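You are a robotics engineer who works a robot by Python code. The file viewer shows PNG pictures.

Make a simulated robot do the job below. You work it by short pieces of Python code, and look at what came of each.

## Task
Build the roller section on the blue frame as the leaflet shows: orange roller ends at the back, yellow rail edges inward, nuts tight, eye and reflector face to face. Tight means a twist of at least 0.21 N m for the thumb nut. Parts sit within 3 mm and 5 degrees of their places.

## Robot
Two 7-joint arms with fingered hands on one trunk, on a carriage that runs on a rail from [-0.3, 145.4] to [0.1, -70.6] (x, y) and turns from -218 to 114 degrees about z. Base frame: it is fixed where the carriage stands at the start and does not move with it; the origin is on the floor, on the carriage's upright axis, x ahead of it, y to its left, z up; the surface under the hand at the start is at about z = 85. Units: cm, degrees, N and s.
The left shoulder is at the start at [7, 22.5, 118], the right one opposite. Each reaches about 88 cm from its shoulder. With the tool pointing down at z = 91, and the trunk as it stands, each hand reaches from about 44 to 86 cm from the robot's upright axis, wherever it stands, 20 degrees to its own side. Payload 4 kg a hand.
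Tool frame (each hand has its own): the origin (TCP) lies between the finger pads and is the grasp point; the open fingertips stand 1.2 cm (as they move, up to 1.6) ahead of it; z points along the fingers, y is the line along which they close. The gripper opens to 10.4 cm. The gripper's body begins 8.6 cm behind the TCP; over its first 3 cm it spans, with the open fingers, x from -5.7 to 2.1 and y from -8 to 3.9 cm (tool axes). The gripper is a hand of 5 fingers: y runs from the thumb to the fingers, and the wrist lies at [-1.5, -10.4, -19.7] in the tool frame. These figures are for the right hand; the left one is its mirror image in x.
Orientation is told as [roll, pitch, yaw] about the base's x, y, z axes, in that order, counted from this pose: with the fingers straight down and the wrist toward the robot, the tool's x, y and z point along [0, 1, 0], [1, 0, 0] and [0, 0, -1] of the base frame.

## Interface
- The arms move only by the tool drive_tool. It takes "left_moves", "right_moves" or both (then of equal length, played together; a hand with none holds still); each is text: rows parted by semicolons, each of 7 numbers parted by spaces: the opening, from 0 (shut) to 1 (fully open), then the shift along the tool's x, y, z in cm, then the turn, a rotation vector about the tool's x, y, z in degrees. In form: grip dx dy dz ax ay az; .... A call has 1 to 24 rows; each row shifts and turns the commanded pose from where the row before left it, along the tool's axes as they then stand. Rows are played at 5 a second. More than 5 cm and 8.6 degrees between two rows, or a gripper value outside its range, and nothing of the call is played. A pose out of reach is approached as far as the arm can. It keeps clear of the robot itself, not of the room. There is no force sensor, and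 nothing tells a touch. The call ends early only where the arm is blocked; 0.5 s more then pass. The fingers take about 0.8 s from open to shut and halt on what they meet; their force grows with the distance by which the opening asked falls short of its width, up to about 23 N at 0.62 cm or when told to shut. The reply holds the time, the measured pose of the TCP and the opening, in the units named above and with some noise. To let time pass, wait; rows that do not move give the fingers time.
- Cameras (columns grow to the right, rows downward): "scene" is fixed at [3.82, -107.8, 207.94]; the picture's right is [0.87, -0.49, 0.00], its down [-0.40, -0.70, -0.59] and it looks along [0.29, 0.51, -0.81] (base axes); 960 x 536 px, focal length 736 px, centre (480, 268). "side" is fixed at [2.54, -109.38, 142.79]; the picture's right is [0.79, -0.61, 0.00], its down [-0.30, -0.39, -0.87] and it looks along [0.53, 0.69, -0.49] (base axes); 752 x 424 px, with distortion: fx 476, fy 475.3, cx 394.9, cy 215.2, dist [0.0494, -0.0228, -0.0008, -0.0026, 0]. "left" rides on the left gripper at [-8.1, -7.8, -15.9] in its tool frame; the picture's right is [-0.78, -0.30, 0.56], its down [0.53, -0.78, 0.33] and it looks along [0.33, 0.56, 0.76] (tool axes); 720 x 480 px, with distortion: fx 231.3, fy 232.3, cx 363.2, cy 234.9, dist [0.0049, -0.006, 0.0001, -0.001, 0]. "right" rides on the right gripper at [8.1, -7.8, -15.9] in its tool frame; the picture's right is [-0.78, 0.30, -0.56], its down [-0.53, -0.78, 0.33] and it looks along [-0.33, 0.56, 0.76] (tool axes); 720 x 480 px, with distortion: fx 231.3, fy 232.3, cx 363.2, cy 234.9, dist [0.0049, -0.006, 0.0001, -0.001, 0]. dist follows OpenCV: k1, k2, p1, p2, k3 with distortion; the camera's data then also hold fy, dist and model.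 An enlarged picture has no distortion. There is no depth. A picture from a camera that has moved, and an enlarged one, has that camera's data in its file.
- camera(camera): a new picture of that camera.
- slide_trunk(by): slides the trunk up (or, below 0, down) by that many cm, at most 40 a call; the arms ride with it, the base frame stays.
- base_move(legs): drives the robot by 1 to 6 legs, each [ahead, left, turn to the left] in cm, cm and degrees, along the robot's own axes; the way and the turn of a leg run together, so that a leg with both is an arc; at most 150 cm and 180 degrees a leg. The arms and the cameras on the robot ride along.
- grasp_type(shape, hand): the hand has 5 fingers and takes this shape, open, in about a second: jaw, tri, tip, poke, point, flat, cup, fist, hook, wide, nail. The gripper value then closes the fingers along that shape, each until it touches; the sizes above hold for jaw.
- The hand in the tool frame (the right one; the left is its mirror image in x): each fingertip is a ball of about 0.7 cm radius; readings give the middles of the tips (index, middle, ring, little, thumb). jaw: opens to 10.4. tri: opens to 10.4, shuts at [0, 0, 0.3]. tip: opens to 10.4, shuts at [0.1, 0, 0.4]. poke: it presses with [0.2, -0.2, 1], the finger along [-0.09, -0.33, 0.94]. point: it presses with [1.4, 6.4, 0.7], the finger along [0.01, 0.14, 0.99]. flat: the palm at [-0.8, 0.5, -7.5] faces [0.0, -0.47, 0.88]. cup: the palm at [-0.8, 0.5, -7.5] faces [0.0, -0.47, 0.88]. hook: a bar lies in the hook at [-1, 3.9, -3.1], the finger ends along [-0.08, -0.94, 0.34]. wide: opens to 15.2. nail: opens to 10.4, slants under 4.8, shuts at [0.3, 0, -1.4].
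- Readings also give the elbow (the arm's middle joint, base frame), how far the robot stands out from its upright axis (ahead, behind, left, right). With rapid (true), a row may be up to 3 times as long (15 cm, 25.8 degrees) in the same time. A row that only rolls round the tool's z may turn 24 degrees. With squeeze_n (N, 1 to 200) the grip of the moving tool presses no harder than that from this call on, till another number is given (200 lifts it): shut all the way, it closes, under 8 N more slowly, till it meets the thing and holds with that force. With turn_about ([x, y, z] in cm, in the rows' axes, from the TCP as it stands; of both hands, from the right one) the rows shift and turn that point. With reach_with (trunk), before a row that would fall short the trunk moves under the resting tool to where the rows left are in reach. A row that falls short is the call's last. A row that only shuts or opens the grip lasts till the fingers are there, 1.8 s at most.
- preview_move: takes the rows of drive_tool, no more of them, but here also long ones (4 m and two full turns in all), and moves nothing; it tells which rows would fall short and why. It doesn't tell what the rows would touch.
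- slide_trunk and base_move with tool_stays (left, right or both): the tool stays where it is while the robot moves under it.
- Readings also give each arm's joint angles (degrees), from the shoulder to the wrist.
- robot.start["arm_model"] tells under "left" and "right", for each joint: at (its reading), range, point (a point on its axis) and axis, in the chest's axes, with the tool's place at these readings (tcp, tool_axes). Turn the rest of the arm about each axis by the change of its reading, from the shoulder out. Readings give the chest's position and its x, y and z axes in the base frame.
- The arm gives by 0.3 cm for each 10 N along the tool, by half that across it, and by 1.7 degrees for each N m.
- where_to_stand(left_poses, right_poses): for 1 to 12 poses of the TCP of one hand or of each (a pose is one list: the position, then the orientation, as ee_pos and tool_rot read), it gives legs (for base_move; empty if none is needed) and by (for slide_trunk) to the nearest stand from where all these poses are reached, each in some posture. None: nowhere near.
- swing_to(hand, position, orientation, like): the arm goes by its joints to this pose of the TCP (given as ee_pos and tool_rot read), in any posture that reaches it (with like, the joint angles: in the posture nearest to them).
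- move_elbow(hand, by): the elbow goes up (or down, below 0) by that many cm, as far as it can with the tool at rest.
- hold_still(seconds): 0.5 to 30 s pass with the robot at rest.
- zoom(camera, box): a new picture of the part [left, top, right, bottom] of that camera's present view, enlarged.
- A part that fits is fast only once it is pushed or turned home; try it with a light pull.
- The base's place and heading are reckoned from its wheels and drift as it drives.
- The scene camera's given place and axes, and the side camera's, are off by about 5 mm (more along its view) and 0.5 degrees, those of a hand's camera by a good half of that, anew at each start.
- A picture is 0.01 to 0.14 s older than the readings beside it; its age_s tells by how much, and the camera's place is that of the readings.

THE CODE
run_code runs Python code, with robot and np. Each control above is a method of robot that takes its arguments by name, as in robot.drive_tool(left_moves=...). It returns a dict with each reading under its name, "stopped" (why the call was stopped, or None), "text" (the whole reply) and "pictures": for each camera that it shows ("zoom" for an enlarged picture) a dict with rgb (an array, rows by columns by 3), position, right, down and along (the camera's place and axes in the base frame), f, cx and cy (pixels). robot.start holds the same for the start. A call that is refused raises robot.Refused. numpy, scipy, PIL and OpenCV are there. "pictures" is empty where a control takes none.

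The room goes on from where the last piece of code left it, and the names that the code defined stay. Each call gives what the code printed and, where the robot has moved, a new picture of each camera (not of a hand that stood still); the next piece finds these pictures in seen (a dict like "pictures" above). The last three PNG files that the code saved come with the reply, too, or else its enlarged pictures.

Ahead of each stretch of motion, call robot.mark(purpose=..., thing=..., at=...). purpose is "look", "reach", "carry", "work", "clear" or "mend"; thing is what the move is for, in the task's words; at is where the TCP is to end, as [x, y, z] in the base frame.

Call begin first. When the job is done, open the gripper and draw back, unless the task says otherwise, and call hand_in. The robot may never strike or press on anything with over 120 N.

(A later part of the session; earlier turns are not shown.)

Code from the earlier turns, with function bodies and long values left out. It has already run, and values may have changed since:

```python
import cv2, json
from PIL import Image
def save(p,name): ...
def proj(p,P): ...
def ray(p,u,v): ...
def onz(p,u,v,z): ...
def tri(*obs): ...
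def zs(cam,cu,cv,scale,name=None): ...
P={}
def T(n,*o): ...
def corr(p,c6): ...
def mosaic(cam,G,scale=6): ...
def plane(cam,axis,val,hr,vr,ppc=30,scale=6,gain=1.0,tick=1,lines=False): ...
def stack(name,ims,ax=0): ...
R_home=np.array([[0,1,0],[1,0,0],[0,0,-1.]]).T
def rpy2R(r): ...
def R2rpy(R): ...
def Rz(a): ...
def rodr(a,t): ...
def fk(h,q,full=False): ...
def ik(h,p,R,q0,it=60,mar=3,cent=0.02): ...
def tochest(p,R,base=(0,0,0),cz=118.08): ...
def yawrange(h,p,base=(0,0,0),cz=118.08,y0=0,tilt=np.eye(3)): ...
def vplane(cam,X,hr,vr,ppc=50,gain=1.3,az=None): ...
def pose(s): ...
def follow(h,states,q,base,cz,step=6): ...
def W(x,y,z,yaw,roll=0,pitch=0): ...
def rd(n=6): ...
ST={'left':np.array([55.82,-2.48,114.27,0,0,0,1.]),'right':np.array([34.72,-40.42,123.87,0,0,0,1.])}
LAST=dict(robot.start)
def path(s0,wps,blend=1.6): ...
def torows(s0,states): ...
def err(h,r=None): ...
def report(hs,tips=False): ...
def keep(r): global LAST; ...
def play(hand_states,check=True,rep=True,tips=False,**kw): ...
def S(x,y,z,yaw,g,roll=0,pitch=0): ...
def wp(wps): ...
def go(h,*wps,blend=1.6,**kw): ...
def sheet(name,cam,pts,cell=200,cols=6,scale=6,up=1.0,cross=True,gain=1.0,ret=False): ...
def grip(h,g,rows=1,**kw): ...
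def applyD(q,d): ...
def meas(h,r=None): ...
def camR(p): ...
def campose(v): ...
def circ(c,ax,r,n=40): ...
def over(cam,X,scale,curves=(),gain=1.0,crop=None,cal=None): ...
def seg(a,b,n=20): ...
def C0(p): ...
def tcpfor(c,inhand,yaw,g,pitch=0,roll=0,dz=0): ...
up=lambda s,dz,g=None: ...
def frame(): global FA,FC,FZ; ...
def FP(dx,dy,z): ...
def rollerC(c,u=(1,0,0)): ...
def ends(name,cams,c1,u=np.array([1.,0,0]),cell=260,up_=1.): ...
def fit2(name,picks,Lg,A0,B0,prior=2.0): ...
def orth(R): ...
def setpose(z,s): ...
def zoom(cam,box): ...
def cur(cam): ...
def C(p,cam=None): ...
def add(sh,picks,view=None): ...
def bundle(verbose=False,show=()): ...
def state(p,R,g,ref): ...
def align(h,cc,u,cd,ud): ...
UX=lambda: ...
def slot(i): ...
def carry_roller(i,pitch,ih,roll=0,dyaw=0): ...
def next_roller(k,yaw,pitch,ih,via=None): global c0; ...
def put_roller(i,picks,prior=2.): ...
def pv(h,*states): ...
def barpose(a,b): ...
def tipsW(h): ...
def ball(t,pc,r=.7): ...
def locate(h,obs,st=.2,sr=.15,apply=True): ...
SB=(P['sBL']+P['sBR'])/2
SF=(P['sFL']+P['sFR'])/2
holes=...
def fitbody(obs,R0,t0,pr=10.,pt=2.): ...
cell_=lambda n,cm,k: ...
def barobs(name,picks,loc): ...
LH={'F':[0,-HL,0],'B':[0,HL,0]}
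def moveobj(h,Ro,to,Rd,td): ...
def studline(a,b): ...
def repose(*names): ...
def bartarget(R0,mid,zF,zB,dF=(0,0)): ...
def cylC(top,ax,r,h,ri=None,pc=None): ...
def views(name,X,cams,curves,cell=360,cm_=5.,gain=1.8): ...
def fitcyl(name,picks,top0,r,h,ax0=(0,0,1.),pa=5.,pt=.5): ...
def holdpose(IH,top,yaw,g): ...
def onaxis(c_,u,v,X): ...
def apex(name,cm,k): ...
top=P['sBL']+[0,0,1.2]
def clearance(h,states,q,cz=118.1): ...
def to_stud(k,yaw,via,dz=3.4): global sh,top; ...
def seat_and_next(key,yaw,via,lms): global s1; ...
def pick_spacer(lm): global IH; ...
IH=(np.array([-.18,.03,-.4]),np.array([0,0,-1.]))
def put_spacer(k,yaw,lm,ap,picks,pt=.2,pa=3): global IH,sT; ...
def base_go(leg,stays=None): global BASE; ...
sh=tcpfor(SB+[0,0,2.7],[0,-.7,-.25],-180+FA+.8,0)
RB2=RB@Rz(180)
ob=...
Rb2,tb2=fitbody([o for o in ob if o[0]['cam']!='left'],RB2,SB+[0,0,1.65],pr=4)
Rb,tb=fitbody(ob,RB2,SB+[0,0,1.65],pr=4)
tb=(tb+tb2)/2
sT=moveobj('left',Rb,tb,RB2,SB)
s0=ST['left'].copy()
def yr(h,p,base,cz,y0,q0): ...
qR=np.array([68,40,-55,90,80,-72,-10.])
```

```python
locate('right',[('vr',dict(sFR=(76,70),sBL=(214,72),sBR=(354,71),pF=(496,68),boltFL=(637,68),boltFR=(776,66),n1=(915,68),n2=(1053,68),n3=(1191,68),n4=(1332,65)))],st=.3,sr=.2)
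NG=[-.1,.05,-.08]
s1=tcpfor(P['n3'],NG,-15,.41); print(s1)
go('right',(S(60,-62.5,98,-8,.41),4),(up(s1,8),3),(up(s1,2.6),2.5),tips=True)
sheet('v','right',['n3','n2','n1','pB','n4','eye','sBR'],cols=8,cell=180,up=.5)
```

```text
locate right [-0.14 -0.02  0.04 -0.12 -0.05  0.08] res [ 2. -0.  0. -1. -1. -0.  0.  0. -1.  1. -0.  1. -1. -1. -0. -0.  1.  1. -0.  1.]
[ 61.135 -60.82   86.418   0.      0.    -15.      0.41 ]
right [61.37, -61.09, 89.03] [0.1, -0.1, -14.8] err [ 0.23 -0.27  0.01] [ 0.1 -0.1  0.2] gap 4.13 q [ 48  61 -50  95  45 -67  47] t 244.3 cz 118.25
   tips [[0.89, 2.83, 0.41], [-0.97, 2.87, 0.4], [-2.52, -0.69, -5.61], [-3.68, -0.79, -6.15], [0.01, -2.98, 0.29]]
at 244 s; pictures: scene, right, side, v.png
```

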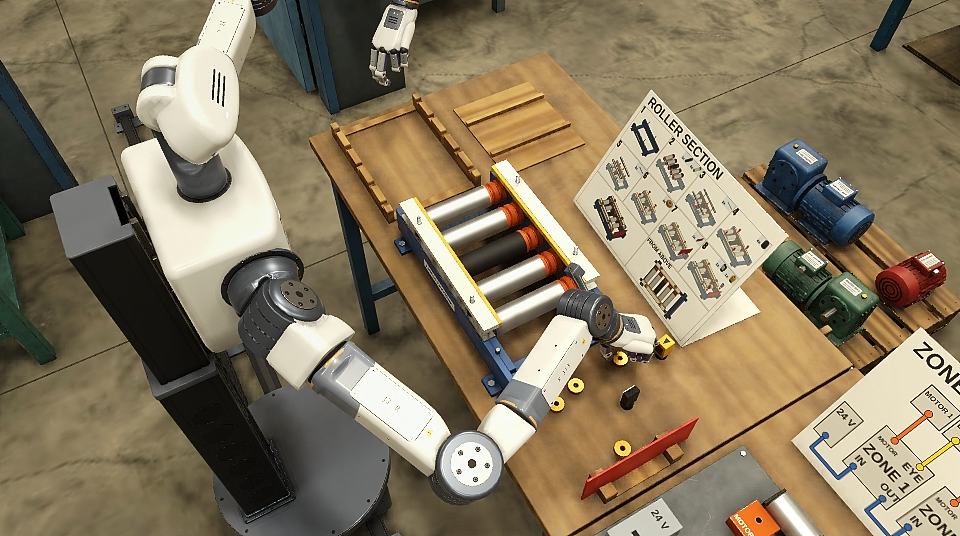

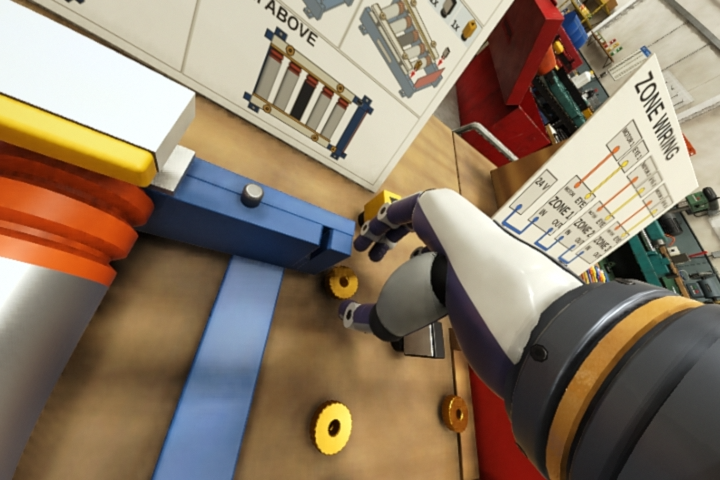

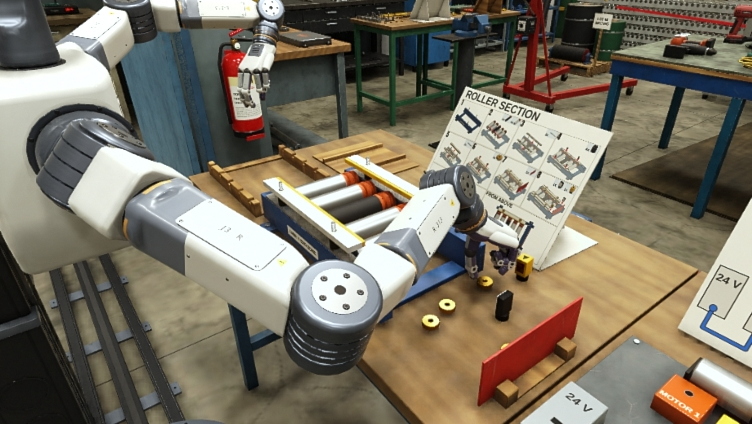

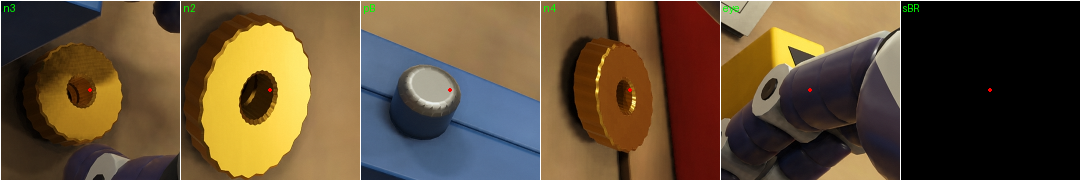

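```python
def pick_nut(lm):
    locate('right',[('v',lm)])
    go('right',(up(s1,1.6),1),(s1,.9),rep=False)
    grip('right',0,squeeze_n=14,tips=True)
def nutC(top,ax=(0,0,1)):
    top=np.array(top,float); ax=np.array(ax,float); return [circ(top,ax,1.46,60),circ(top,ax,.5,24),circ(top-1.0*ax,ax,1.5,60)]
def nut_hover(k,yaw,via,dz=2.6):
    global sh,top,IH
    IH=(np.array(NG),np.array([0,0,-1.])); s0=ST['right'].copy(); sh=holdpose(IH,P['s'+k]+[0,0,dz],yaw,0)
    robot.mark(purpose='carry',thing='thumb nut',at=list(up(sh,-1.5)[:3]))
    go('right',(up(s0,1.5),1),*via,(up(sh,1.5),3.5),(sh,1.2),tips=True)
    nut_look(k,dz)
def nut_look(k,dz):
    global top
    top=P['s'+k]+[0,0,dz]
    views('g',top-[0,0,1.2],['right','side','scene'],nutC(top)+[[P['s'+k]]],cell=480,cm_=5.6,gain=1.1)
    sheet('v','right',[n for n in['sFL','sBL','sBR','sFR','pF','pB','boltFL','boltFR'] if n!='s'+k],cols=10,cell=140,up=.6)
pick_nut(dict(n3=(82,92),n2=(259,98),pB=(429,86),n4=(624,97)))
print(pv('right',up(s1,14),S(62.4,-20.2,101,110,0),S(62.4,-20.2,99.5,110,0),S(62.4,-20.2,99.5,20,0),S(62.4,-20.2,98,-70,0)))
nut_hover('BL',110,[(up(s1,9,0),3),(S(60,-58,102,0,0),4),(S(61.5,-28,103.5,95,0),4.5)])
```

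```text
locate right [ 0.13 -0.31 -0.04 -0.04  0.01  0.09] res [-1. -0. -1.  0.  1.  1.  1. -1.]
right [61.27, -60.71, 86.56] [0.1, -0.1, -14.8] err [0.13 0.11 0.14] [ 0.1 -0.1  0.2] gap 2.16 q [ 46  60 -51  94  43 -64  48] t 247.1 cz 118.25
   tips [[0.91, 1.71, 0.44], [-0.87, 1.88, 0.49], [-2.45, -0.7, -6.11], [-3.5, -0.74, -6.64], [-0.01, -2.05, 0.33]]
per 4: every row is in reach
right [62.41, -20.15, 101.18] [-0.1, 0.0, 109.5] err [0.08 0.14 0.1 ] [ 0.  -0.1 -0.5] gap 2.15 q [ 79   5 -54  48  93 -95 -69] t 252.1 cz 118.34
   tips [[0.91, 1.71, 0.44], [-0.87, 1.88, 0.49], [-2.55, -0.43, -6.58], [-3.64, -0.55, -7.04], [-0.01, -1.9, 0.22]]
at 252 s; pictures: scene, right, side, g.png, v.png
```

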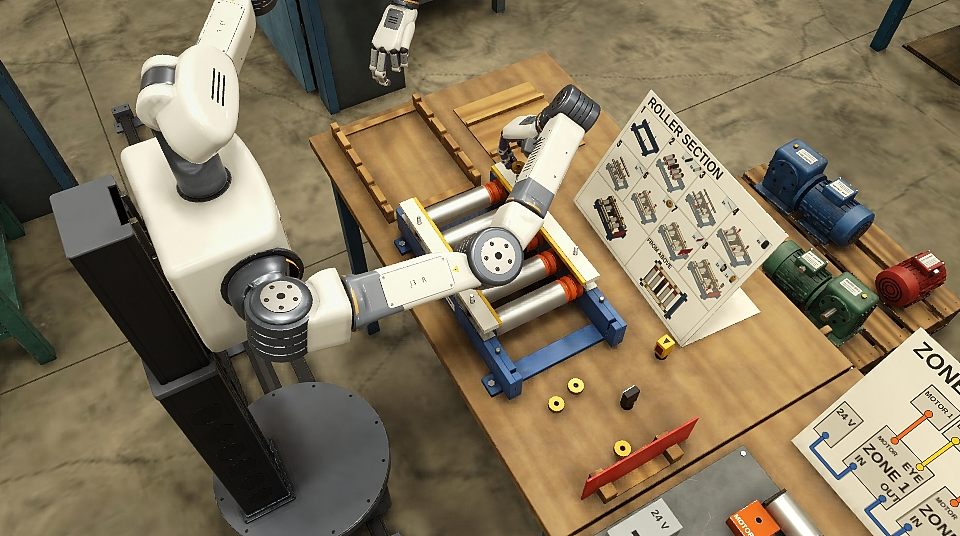

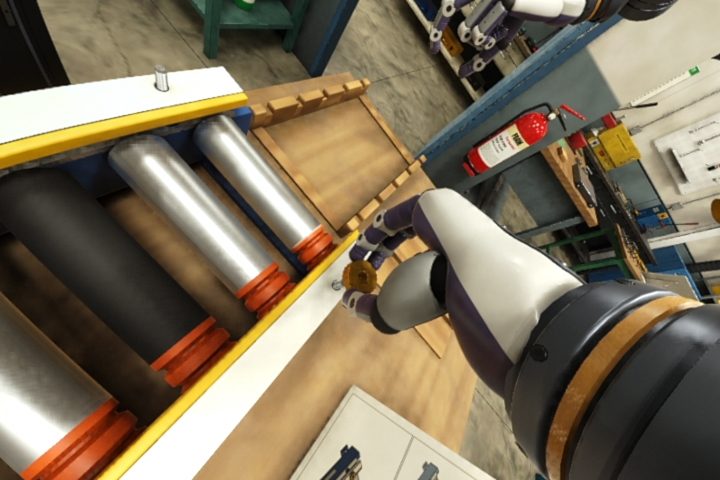

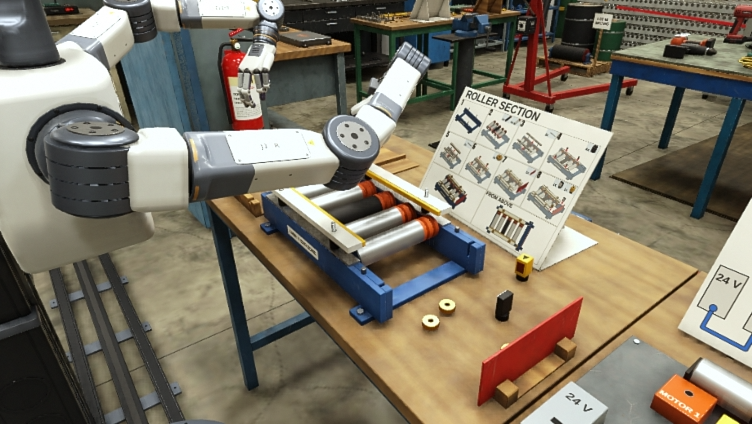

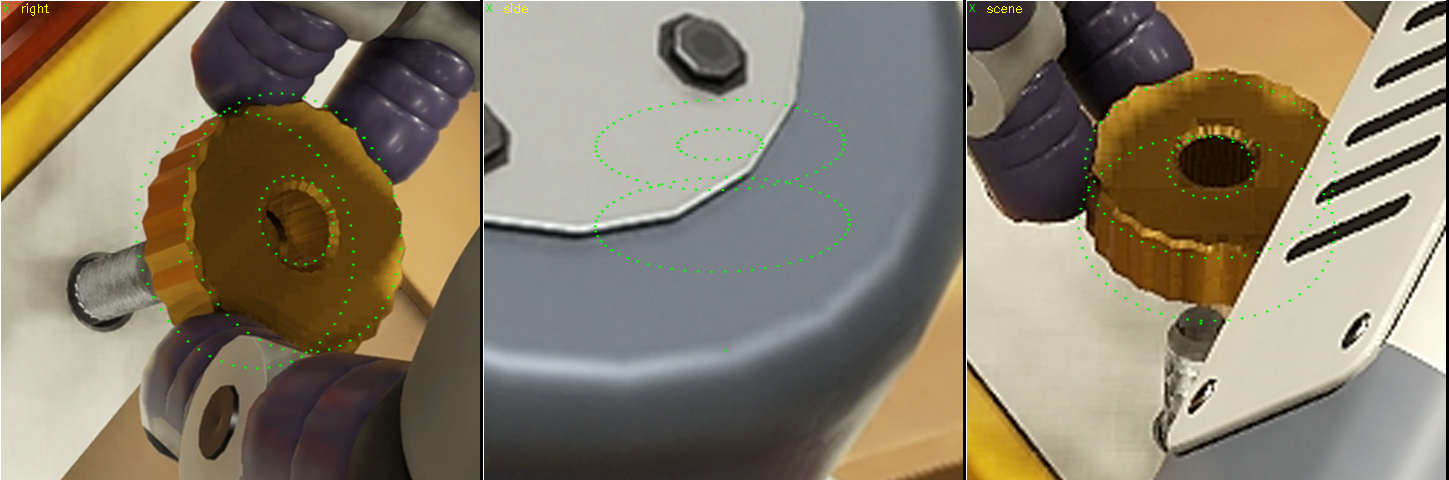

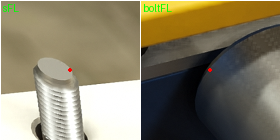

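```python
HELD='right'
def fit_nut(k,lm,ap,picks,pt=.15,pa=2):
    global IH
    apex('g','right',k); locate('right',[('v',lm),('gright',dict(apex=ap))],st=.15,sr=.25)
    pp,R=pose(ST['right']); t,ax=fitcyl('g',picks,pp+R@IH[0],1.48,1.0,R@IH[1],pa=pa,pt=pt)
    print(t-P['s'+k],t-1.4*ax-P['s'+k]); IH=(R.T@(t-pp),R.T@ax); print(IH)
fit_nut('BL',dict(sFL=(53,68)),(75,291),[('right','c',302,225),('right','t',404,260),('right','t',289,101),('right','t',191,200),('right','t',345,353),('right','b',142,222),('right','b',150,185),('scene','c',1218,157),('scene','t',1093,150),('scene','t',1222,70),('scene','b',1215,306),('scene','s',1087,205)])
sT=holdpose(IH,P['sBL'],110,0); print(sT)
go('right',(up(sT,1.9),.3,1),(up(sT,1.0),.25),tips=True)
nut_look('BL',1.0)
```

```text
locate right [ 0.15  0.09  0.02 -0.01  0.11 -0.38] res [ 1. -0. -1.  1.]
cyl [ 0.12  0.06 -0.1  -1.89  0.42] sd [0.02 0.03 0.04 1.15 0.92] res [ 0.    0.01  0.01 -0.02 -0.01  0.    0.01  0.    0.06 -0.01  0.04 -0.01 -0.01  0.09]
[0.272 0.15  2.517] [0.259 0.103 1.118]
(array([-0.229,  0.066,  0.018]), array([-0.018,  0.029, -0.999]))
[ 62.215 -20.352  98.569  -1.03   -1.638 110.015   0.   ]
right [62.19, -20.32, 99.72] [-1.4, -1.6, 110.2] err [-0.03  0.03  0.15] [ 0.1 -0.4  0.2] gap 2.15 q [ 76   7 -53  50  93 -93 -70] t 254.0 cz 118.34
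   tips [[0.91, 1.71, 0.44], [-0.87, 1.88, 0.49], [-2.55, -0.43, -6.58], [-3.64, -0.55, -7.04], [-0.08, -1.83, 0.33]]
at 254 s; pictures: scene, right, side, g.png, v.png
```

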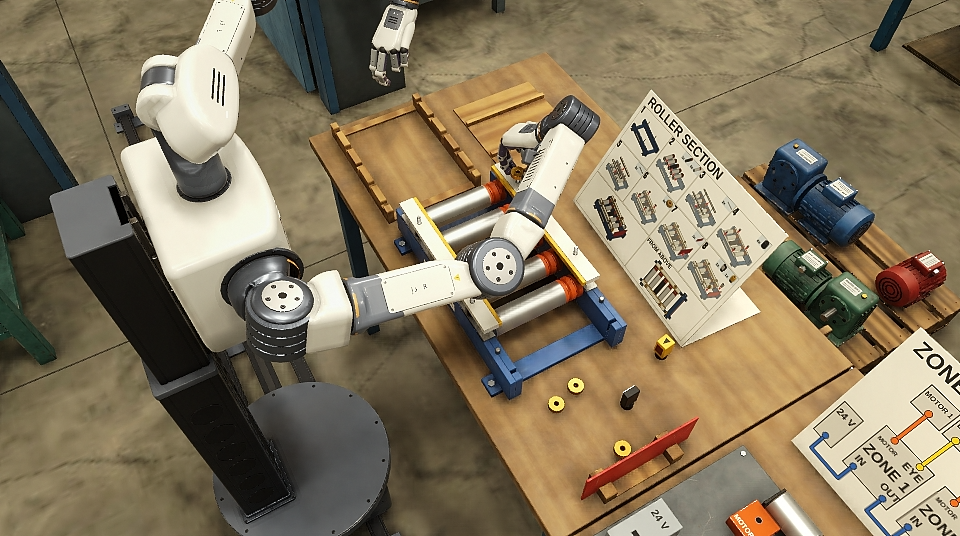

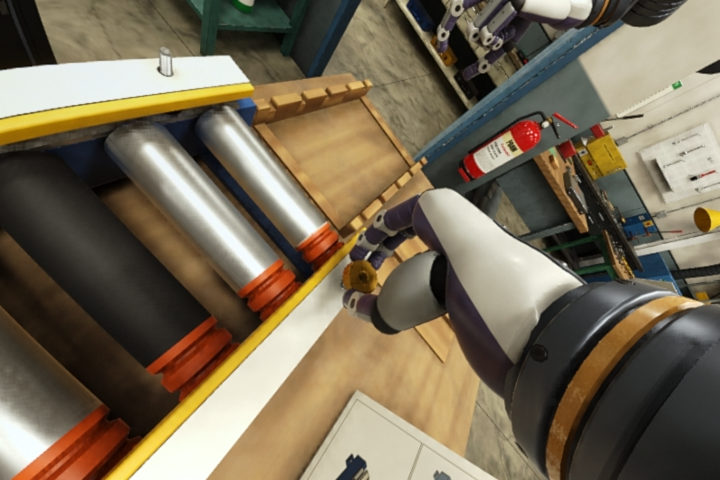

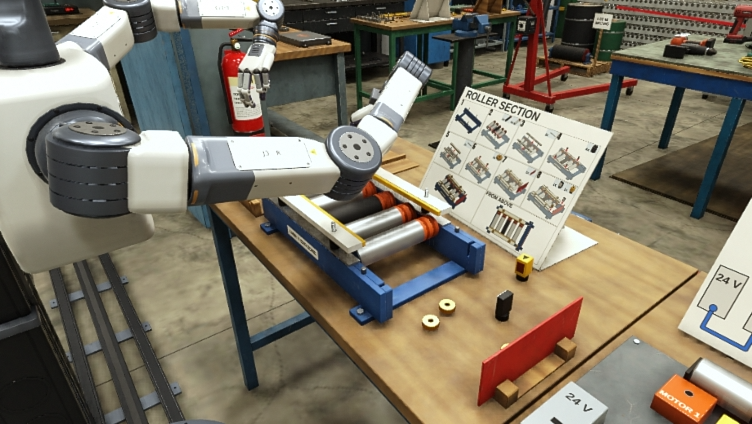

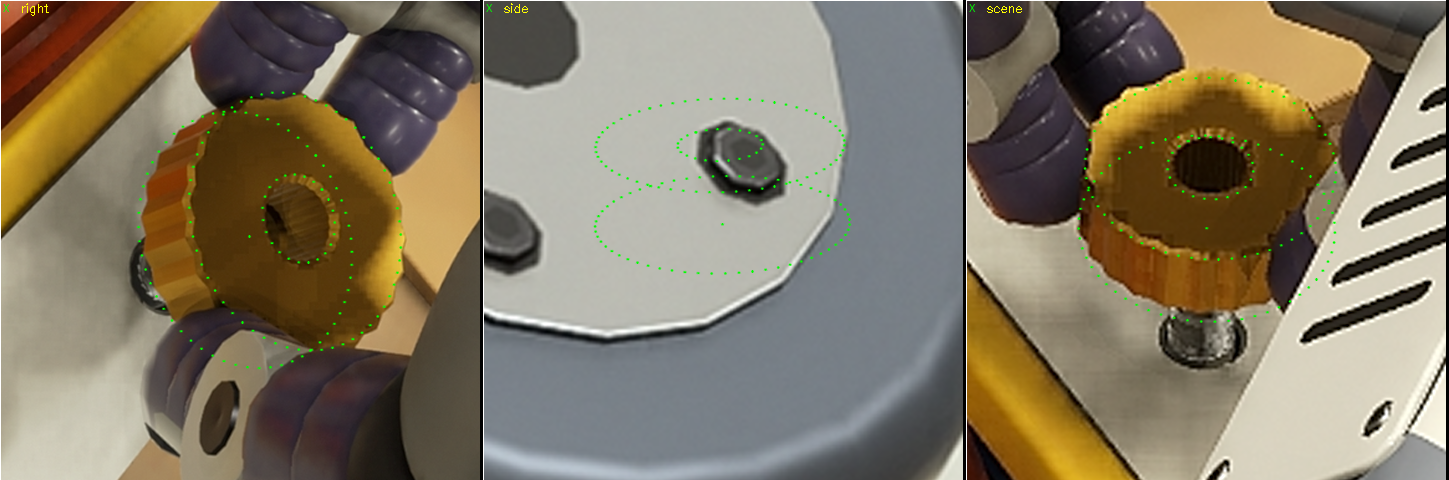

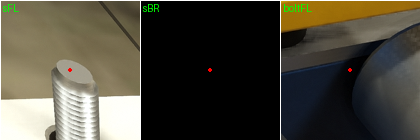

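```python
def orbit(s0,c,dyaw,dz,w,g=None,ease=1.6):
    n=int(np.ceil(abs(dyaw)/w+ease)); out=[]
    for k in range(1,n+1):
        f=np.clip(np.linspace(k-ease,k,21)/(n-ease),0,1).mean(); s=np.array(s0,float); s[5]+=f*dyaw
        s[:2]=c[:2]+(Rz(f*dyaw)@[s0[0]-c[0],s0[1]-c[1],0])[:2]; s[2]+=f*dz
        if g is not None: s[6]=g
        out.append(s)
    return out
robot.mark(purpose='work',thing='thumb nut',at=list(up(sT,.75)[:3]))
s0=ST['right'].copy(); s0[2]-=.12
play({'right':orbit(s0,P['sBL'],-180,-.1,8.2)},tips=True)
nut_look('BL',1.0)
```

```text
right [62.44, -19.88, 99.44] [-0.5, -1.5, -69.7] err [-0.16  0.19  0.09] [ 0.3 -0.5  0.3] gap 2.08 q [  92   -8  -93   54   63 -114  125] t 259.6 cz 118.38
   tips [[0.91, 1.71, 0.44], [-0.87, 1.88, 0.49], [-2.55, -0.43, -6.58], [-3.64, -0.55, -7.04], [-0.02, -1.83, 0.34]]
at 260 s; pictures: scene, right, side, g.png, v.png
```

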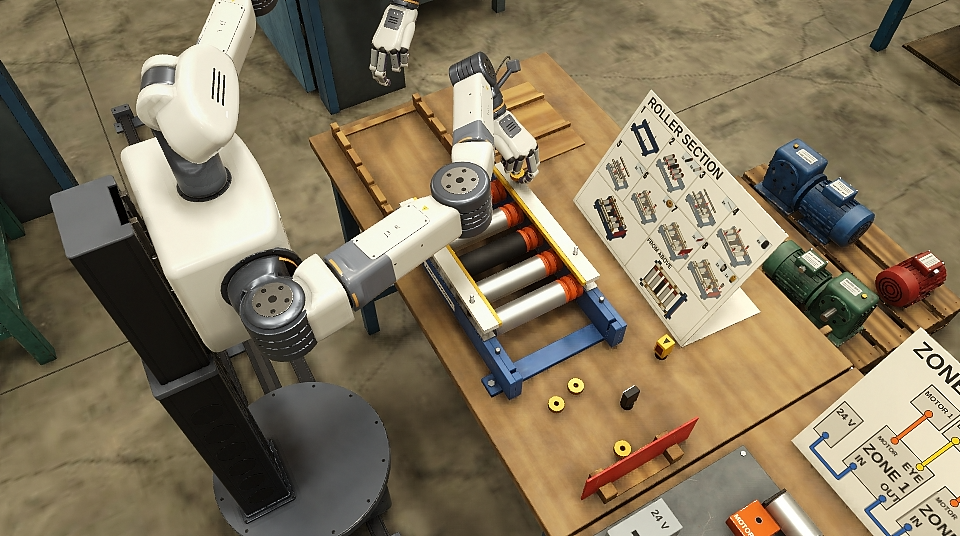

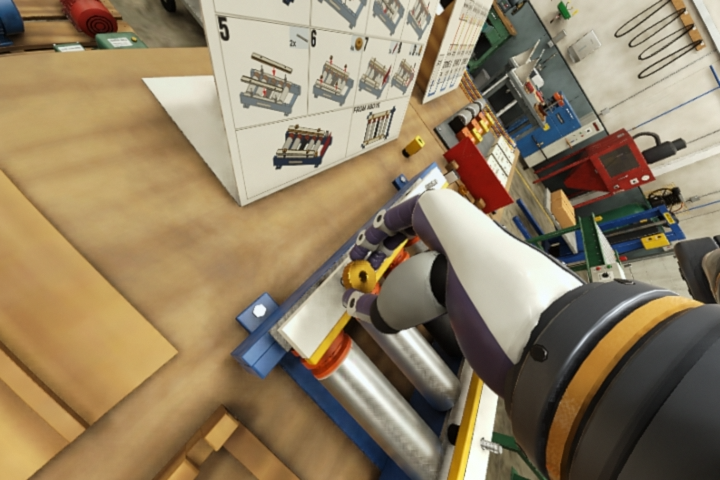

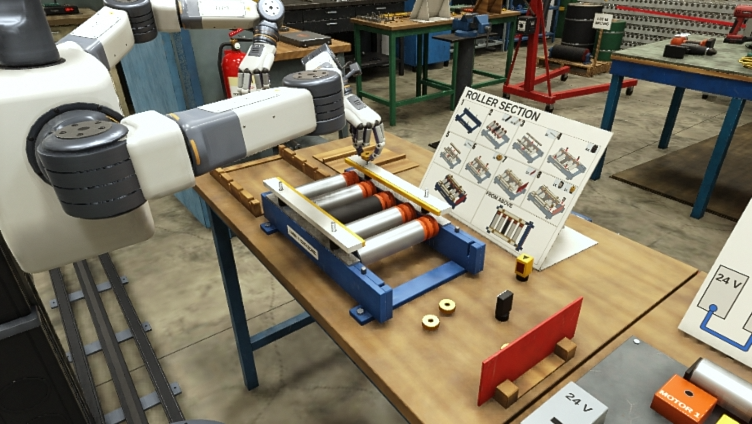

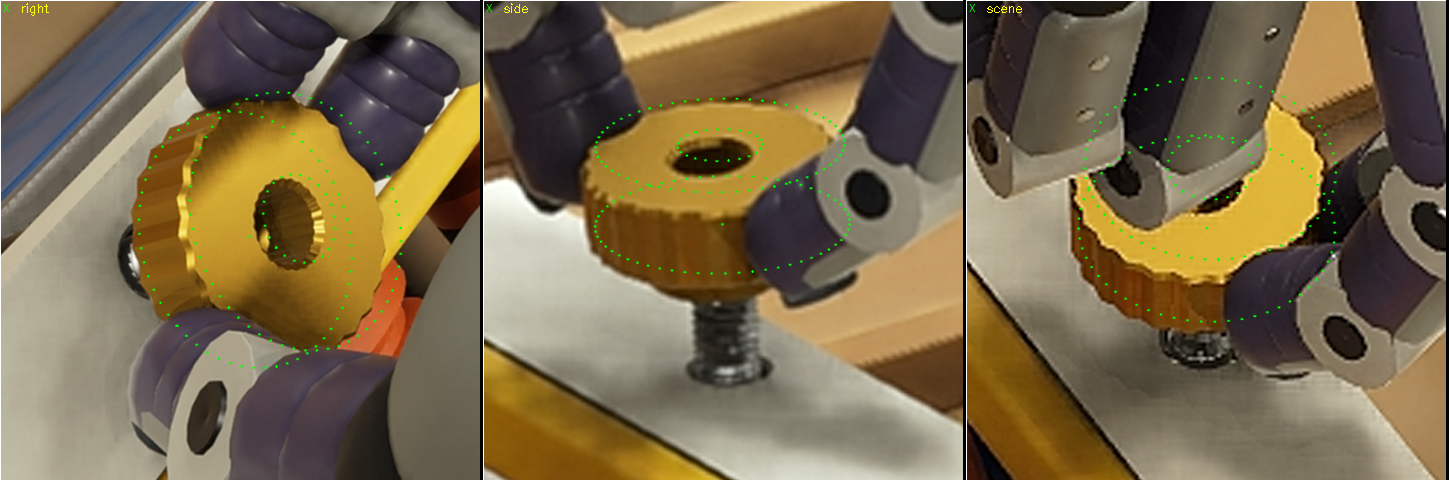

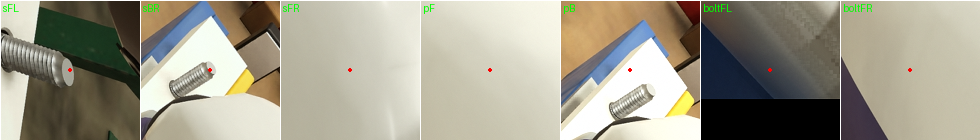

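```python
def nut_side(k,dz,cams=('side','scene','right'),cell=330):
    top=P['s'+k]+[0,0,dz]; views('g',P['s'+k]-[0,0,.4],list(cams),nutC(top)+[[P['s'+k]]],cell=cell,cm_=5,gain=1.1)
s=ST['right'].copy(); s[:3]+=[.1,-.08,-.4]
go('right',(s,.15),tips=True); nut_side('BL',.45)
```

```text
right [62.58, -20.11, 99.04] [-0.6, -1.4, -69.7] err [-0.12  0.04  0.09] [ 0.4 -0.3  0.3] gap 2.12 q [  92   -8  -93   53   63 -113  125] t 260.9 cz 118.37
   tips [[0.91, 1.71, 0.44], [-0.87, 1.88, 0.49], [-2.55, -0.43, -6.58], [-3.64, -0.55, -7.04], [-0.04, -1.98, 0.34]]
at 261 s; pictures: scene, right, side, g.png
```

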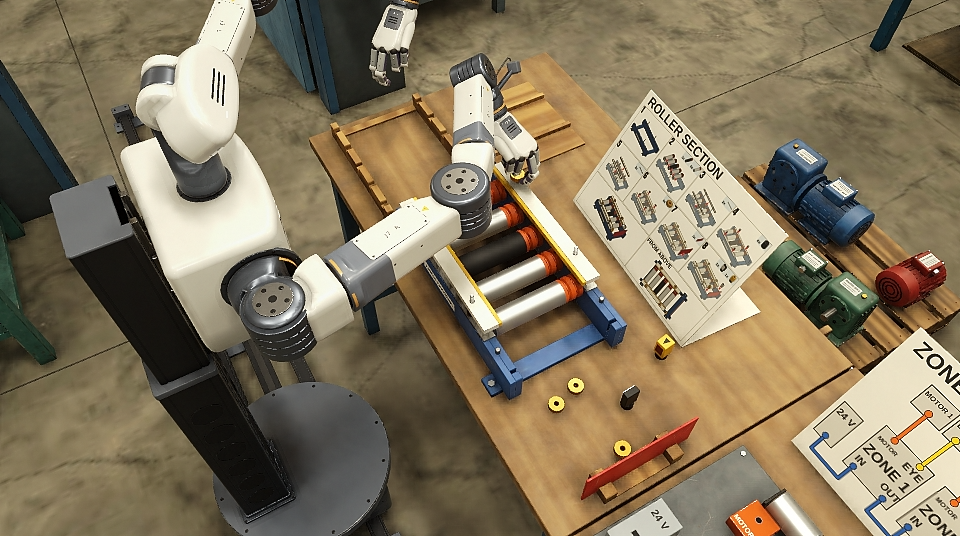

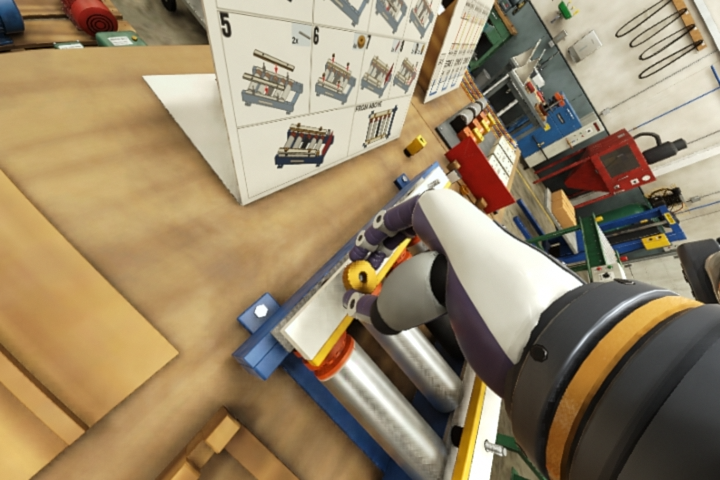

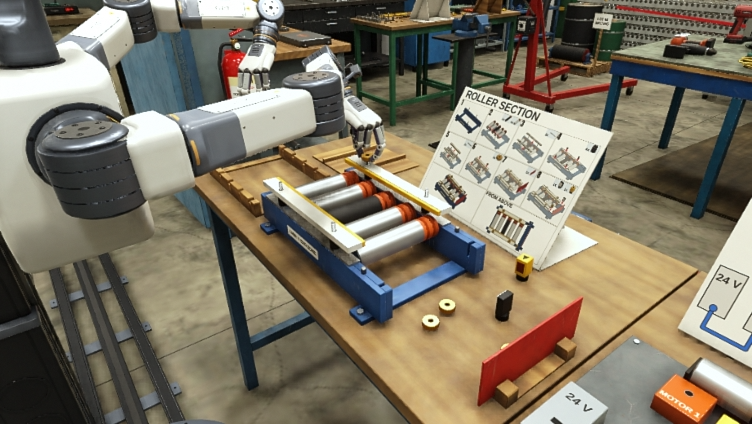

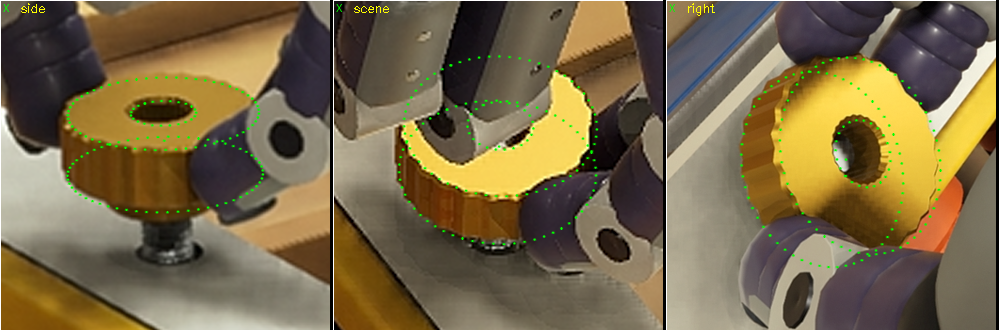

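```python
s=ST['right'].copy(); s[:3]+=[.04,-.03,-.55]
go('right',(s,.15),tips=True); nut_side('BL',-.05)
```

```text
right [62.55, -20.1, 98.57] [-0.5, -1.4, -69.6] err [-0.19  0.08  0.17] [ 0.4 -0.4  0.4] gap 2.14 q [  91   -8  -93   54   63 -113  125] t 262.6 cz 118.37
   tips [[0.86, 1.59, 0.44], [-0.78, 1.93, 0.42], [-2.55, -0.43, -6.58], [-3.64, -0.55, -7.04], [-0.02, -1.99, 0.28]]
at 263 s; pictures: scene, right, side, g.png
```

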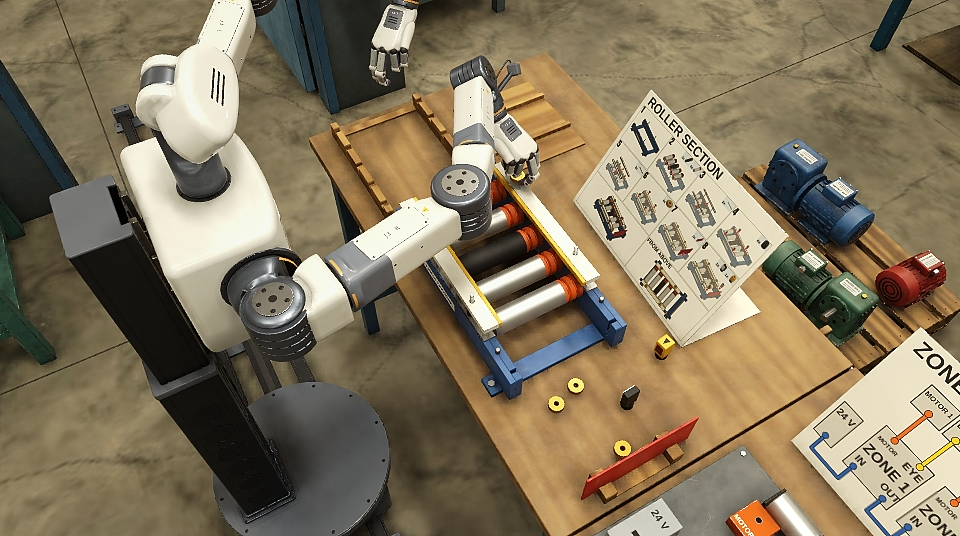

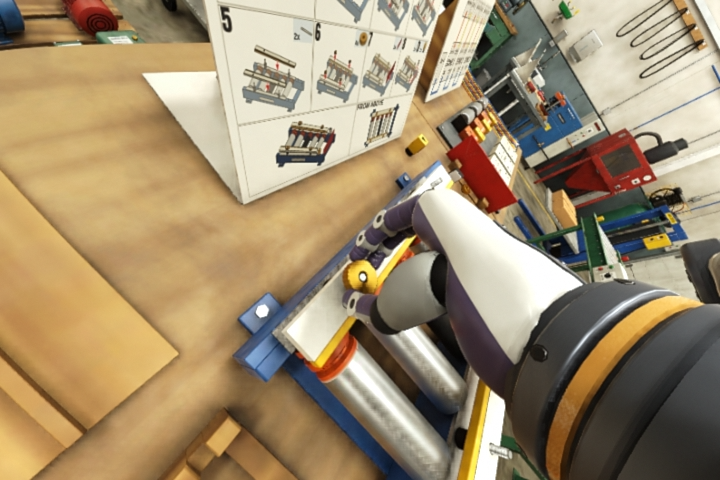

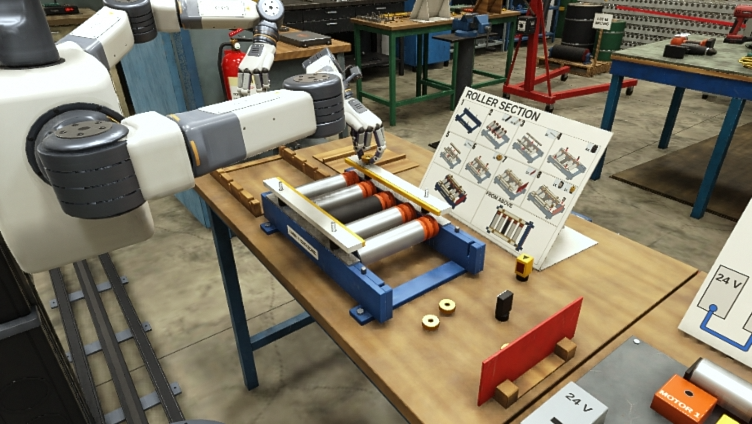

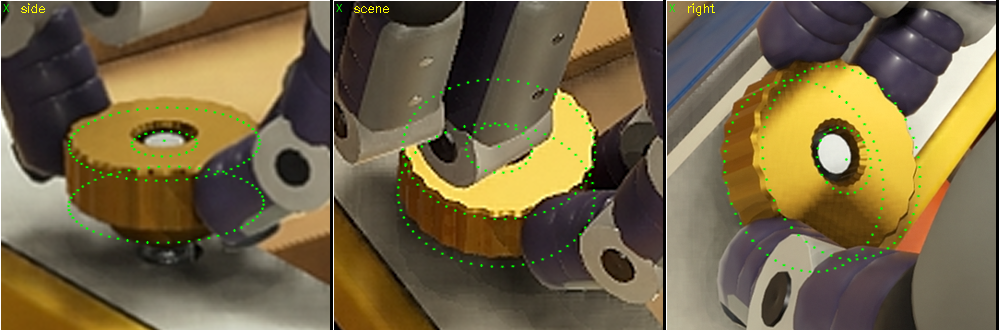

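```python
NUT={}
def nstate(k,yaw,ztop,g):
    n=NUT[k]; f=(yaw-n['hi'])/(n['lo']-n['hi']); c=P['s'+k]+[0,0,ztop]+np.array(n['ohi'])*(1-f)+np.array(n['olo'])*f
    return tcpfor(c,[-.15,.03,-.05],yaw,g)
def ramp(y0,y1,z0,z1,w,ease=1.5):
    n=int(np.ceil(abs(y1-y0)/w+ease)); fs=[np.clip(np.linspace(j-ease,j,21)/(n-ease),0,1).mean() for j in range(1,n+1)]
    return [(y0+f*(y1-y0),z0+f*(z1-z0)) for f in fs]
def run(states,**kw):
    try: return play({'right':states},check=False,**kw)
    except robot.Refused as ex:
        print('refused:',str(ex)[:150]); return play({'right':states},check=False,rapid=True,**kw)
def windback(k,z,w=22):
    n=NUT[k]; s=ST['right'].copy(); s[6]=.39
    st=[s]+[nstate(k,y,zz,.39) for y,zz in ramp(s[5],n['hi'],z,z,w)]
    d0=s-nstate(k,s[5],z,.39)
    for j in range(1,len(st)): st[j]=st[j]+d0*max(0,1-j/3)
    return st
def turn(k,z0,z1,w,y0=None,y1=None):
    n=NUT[k]; y0=n['hi'] if y0 is None else y0; y1=n['lo'] if y1 is None else y1
    return [nstate(k,y0,z0,0)]+[nstate(k,y,zz,0) for y,zz in ramp(y0,y1,z0,z1,w)]
NUT['BL']=dict(hi=118,lo=-66,ohi=[0,0,0],olo=[.14,-.11,0])
print(pv('right',nstate('BL',30,.1,.4),nstate('BL',118,.1,.4),nstate('BL',30,.1,.4),nstate('BL',-66,-.6,.4)))
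run(windback('BL',.13),tips=True)
nut_side('BL',.13,cams=('scene','right'))
Image.open('g.png').save('g0.png')
run(turn('BL',.13,-.02,14),tips=True,squeeze_n=14)
nut_side('BL',.0)
```

```text
per 6: every row is in reach
right [62.13, -20.1, 98.67] [-0.2, -0.1, 118.4] err [-0.16  0.21  0.03] [ 0.2 -0.1  0.4] gap 4.01 q [ 85   6 -74  42 112 -91 -82] t 266.4 cz 118.56
   tips [[0.88, 2.76, 0.36], [-0.79, 2.84, 0.4], [-2.41, -0.74, -5.57], [-3.56, -0.8, -6.17], [0.01, -2.84, 0.31]]
right [62.73, -20.2, 98.68] [0.8, -0.4, -65.8] err [0.06 0.03 0.19] [-0.  -0.9  0.2] gap 2.11 q [  94   -5  -96   59   66 -109  125] t 271.0 cz 118.31
   tips [[0.93, 1.52, 0.46], [-0.93, 1.77, 0.41], [-2.52, -0.36, -6.65], [-3.74, -0.58, -6.98], [-0.02, -2.1, 0.32]]
at 271 s; pictures: scene, right, side, g0.png, g.png
```

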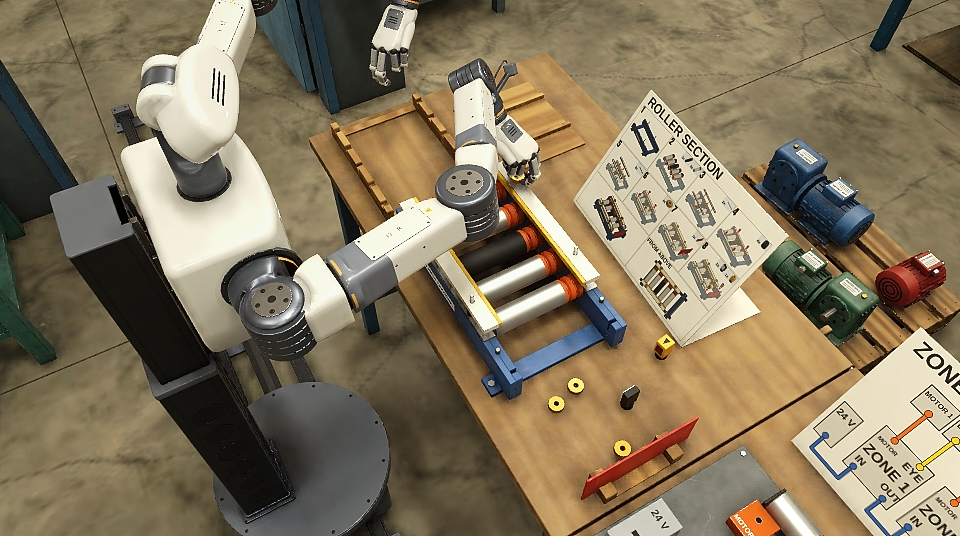

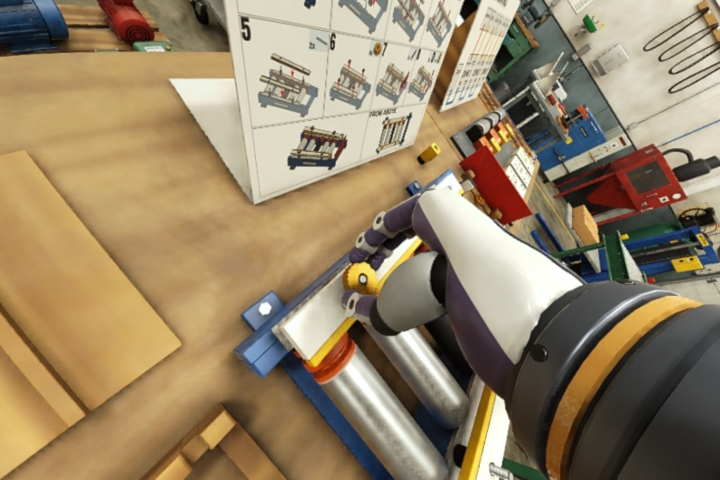

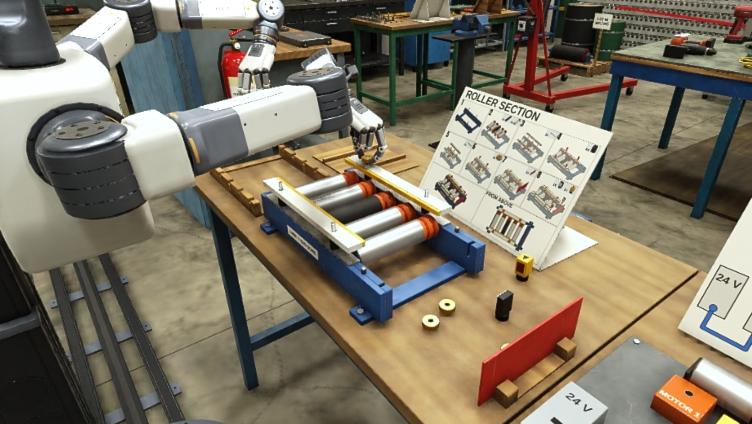

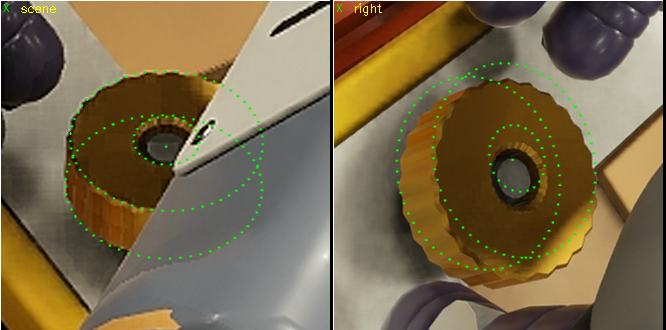

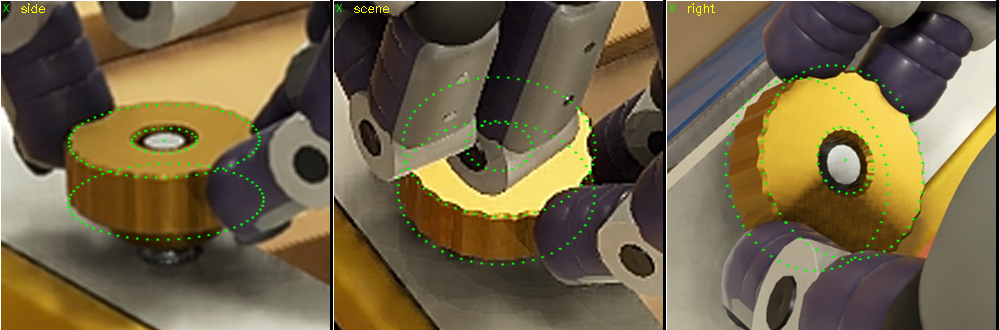

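```python
NUT['BL'].update(ohi=[.13,-.24,0],olo=[.10,-.03,0])
def nutz_img(k,z,cam='side',cell=300):
    views('g',P['s'+k]-[0,0,.6],[cam],nutC(P['s'+k]+[0,0,z])[:2],cell=cell,cm_=4,gain=1.1); im=np.array(Image.open('g.png'))[:cell,:cell].copy()
    cv2.putText(im,'z=%.2f'%z,(120,14),0,.45,(255,255,255)); return im
ims=[nutz_img('BL',.02)]; z=.02
for j in range(2):
    run(windback('BL',z),rep=False)
    run(turn('BL',z,z-.12,18),tips=True); z-=.12
    ims.append(nutz_img('BL',z))
stack('o1',ims,1)
import os; os.remove('g.png')
```

```text
right [62.53, -19.95, 98.68] [0.7, 0.0, -66.0] err [-0.1   0.2   0.27] [ 0.3 -0.6 -0. ] gap 2.1 q [  93   -5  -96   58   66 -109  125] t 278.9 cz 118.5
   tips [[1.03, 1.55, 0.43], [-0.74, 1.9, 0.37], [-2.45, -0.38, -6.5], [-3.8, -0.45, -7.14], [0.16, -1.87, 0.28]]
right [62.59, -19.94, 98.51] [0.4, -0.2, -65.7] err [-0.04  0.21  0.22] [-0.  -0.4  0.3] gap 2.36 q [  92   -5  -93   58   63 -110  124] t 286.8 cz 118.24
   tips [[0.84, 1.7, 0.26], [-0.9, 1.93, 0.35], [-2.5, -0.56, -6.58], [-3.7, -0.62, -7.01], [0.1, -1.91, 0.3]]
at 287 s; pictures: scene, side, o1.png
```

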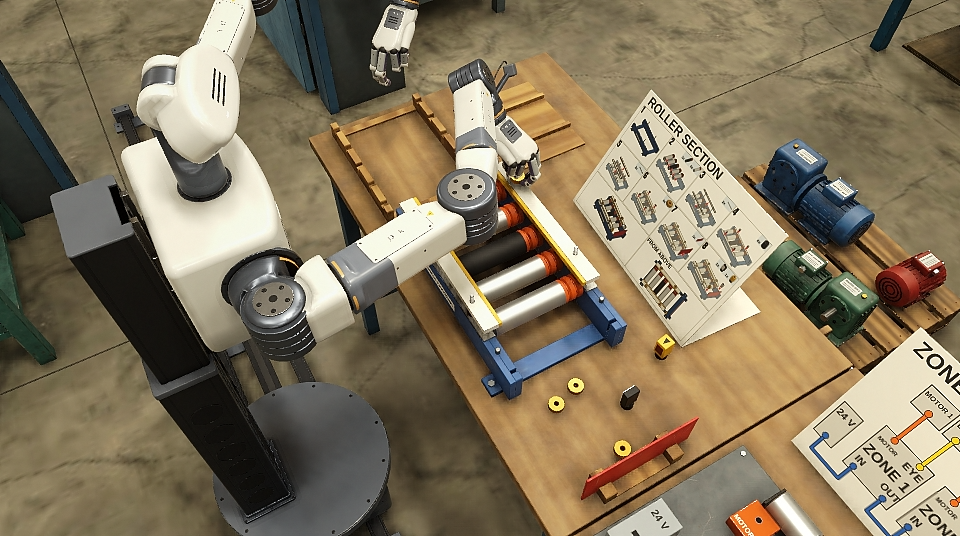

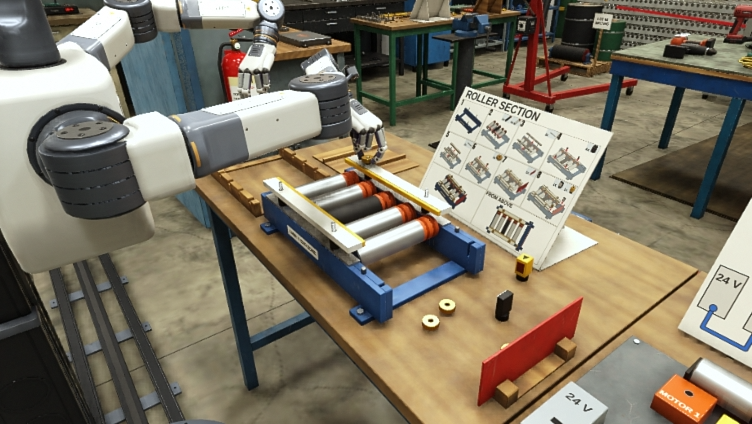

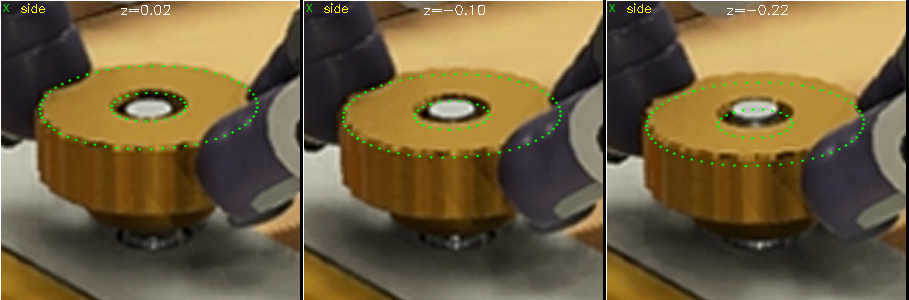

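```python
PITCH=.125
def strokes(k,z,n,cam='side',w=21,imgs=True,sq=14):
    ims=[]; nn=NUT[k]; dz=PITCH*(nn['hi']-nn['lo'])/360
    for j in range(n):
        a=windback(k,z-.03,23.5); b=turn(k,z-.03,z-.03-dz,w)
        if len(a)+len(b)<=24: run(a+b,rep=False,squeeze_n=sq)
        else: run(a,rep=False); run(b,rep=False,squeeze_n=sq)
        z-=dz; e1,e2=err('right'); print('z %.2f'%z,'err',e1.round(2),e2.round(1),'tips',np.array(LAST['right_fingertips'])[[0,1,4]].round(2).tolist(),'t',LAST['time'])
        if imgs: ims.append(nutz_img(k,z,cam,cell=260))
    if imgs: stack('o1',ims,1); os.remove('g.png')
    return z
z=strokes('BL',-.10,5)
```

```text
z -0.16 err [0.02 0.21 0.2 ] [ 0.3 -0.4  0.4] tips [[0.94, 1.52, 0.47], [-0.89, 1.92, 0.36], [0.1, -1.91, 0.3]] t 294.1
z -0.23 err [0.11 0.24 0.21] [ 0.  -0.8  0.4] tips [[0.95, 1.5, 0.43], [-0.93, 2.0, 0.37], [0.08, -1.8, 0.32]] t 301.2
z -0.29 err [ 0.15  0.15 -0.01] [ 0.5 -0.6  0.4] tips [[0.95, 1.5, 0.43], [-0.86, 2.02, 0.38], [0.16, -1.94, 0.28]] t 308.5
z -0.36 err [0.17 0.13 0.01] [ 0.3 -0.3  0.4] tips [[0.95, 1.5, 0.43], [-0.78, 1.97, 0.37], [0.02, -1.9, 0.31]] t 316.0
z -0.42 err [0.12 0.31 0.13] [ 0.5 -0.6  0.9] tips [[0.93, 1.43, 0.45], [-0.79, 1.98, 0.37], [-0.12, -1.89, 0.29]] t 323.1
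at 323 s; pictures: scene, right, side, o1.png
```

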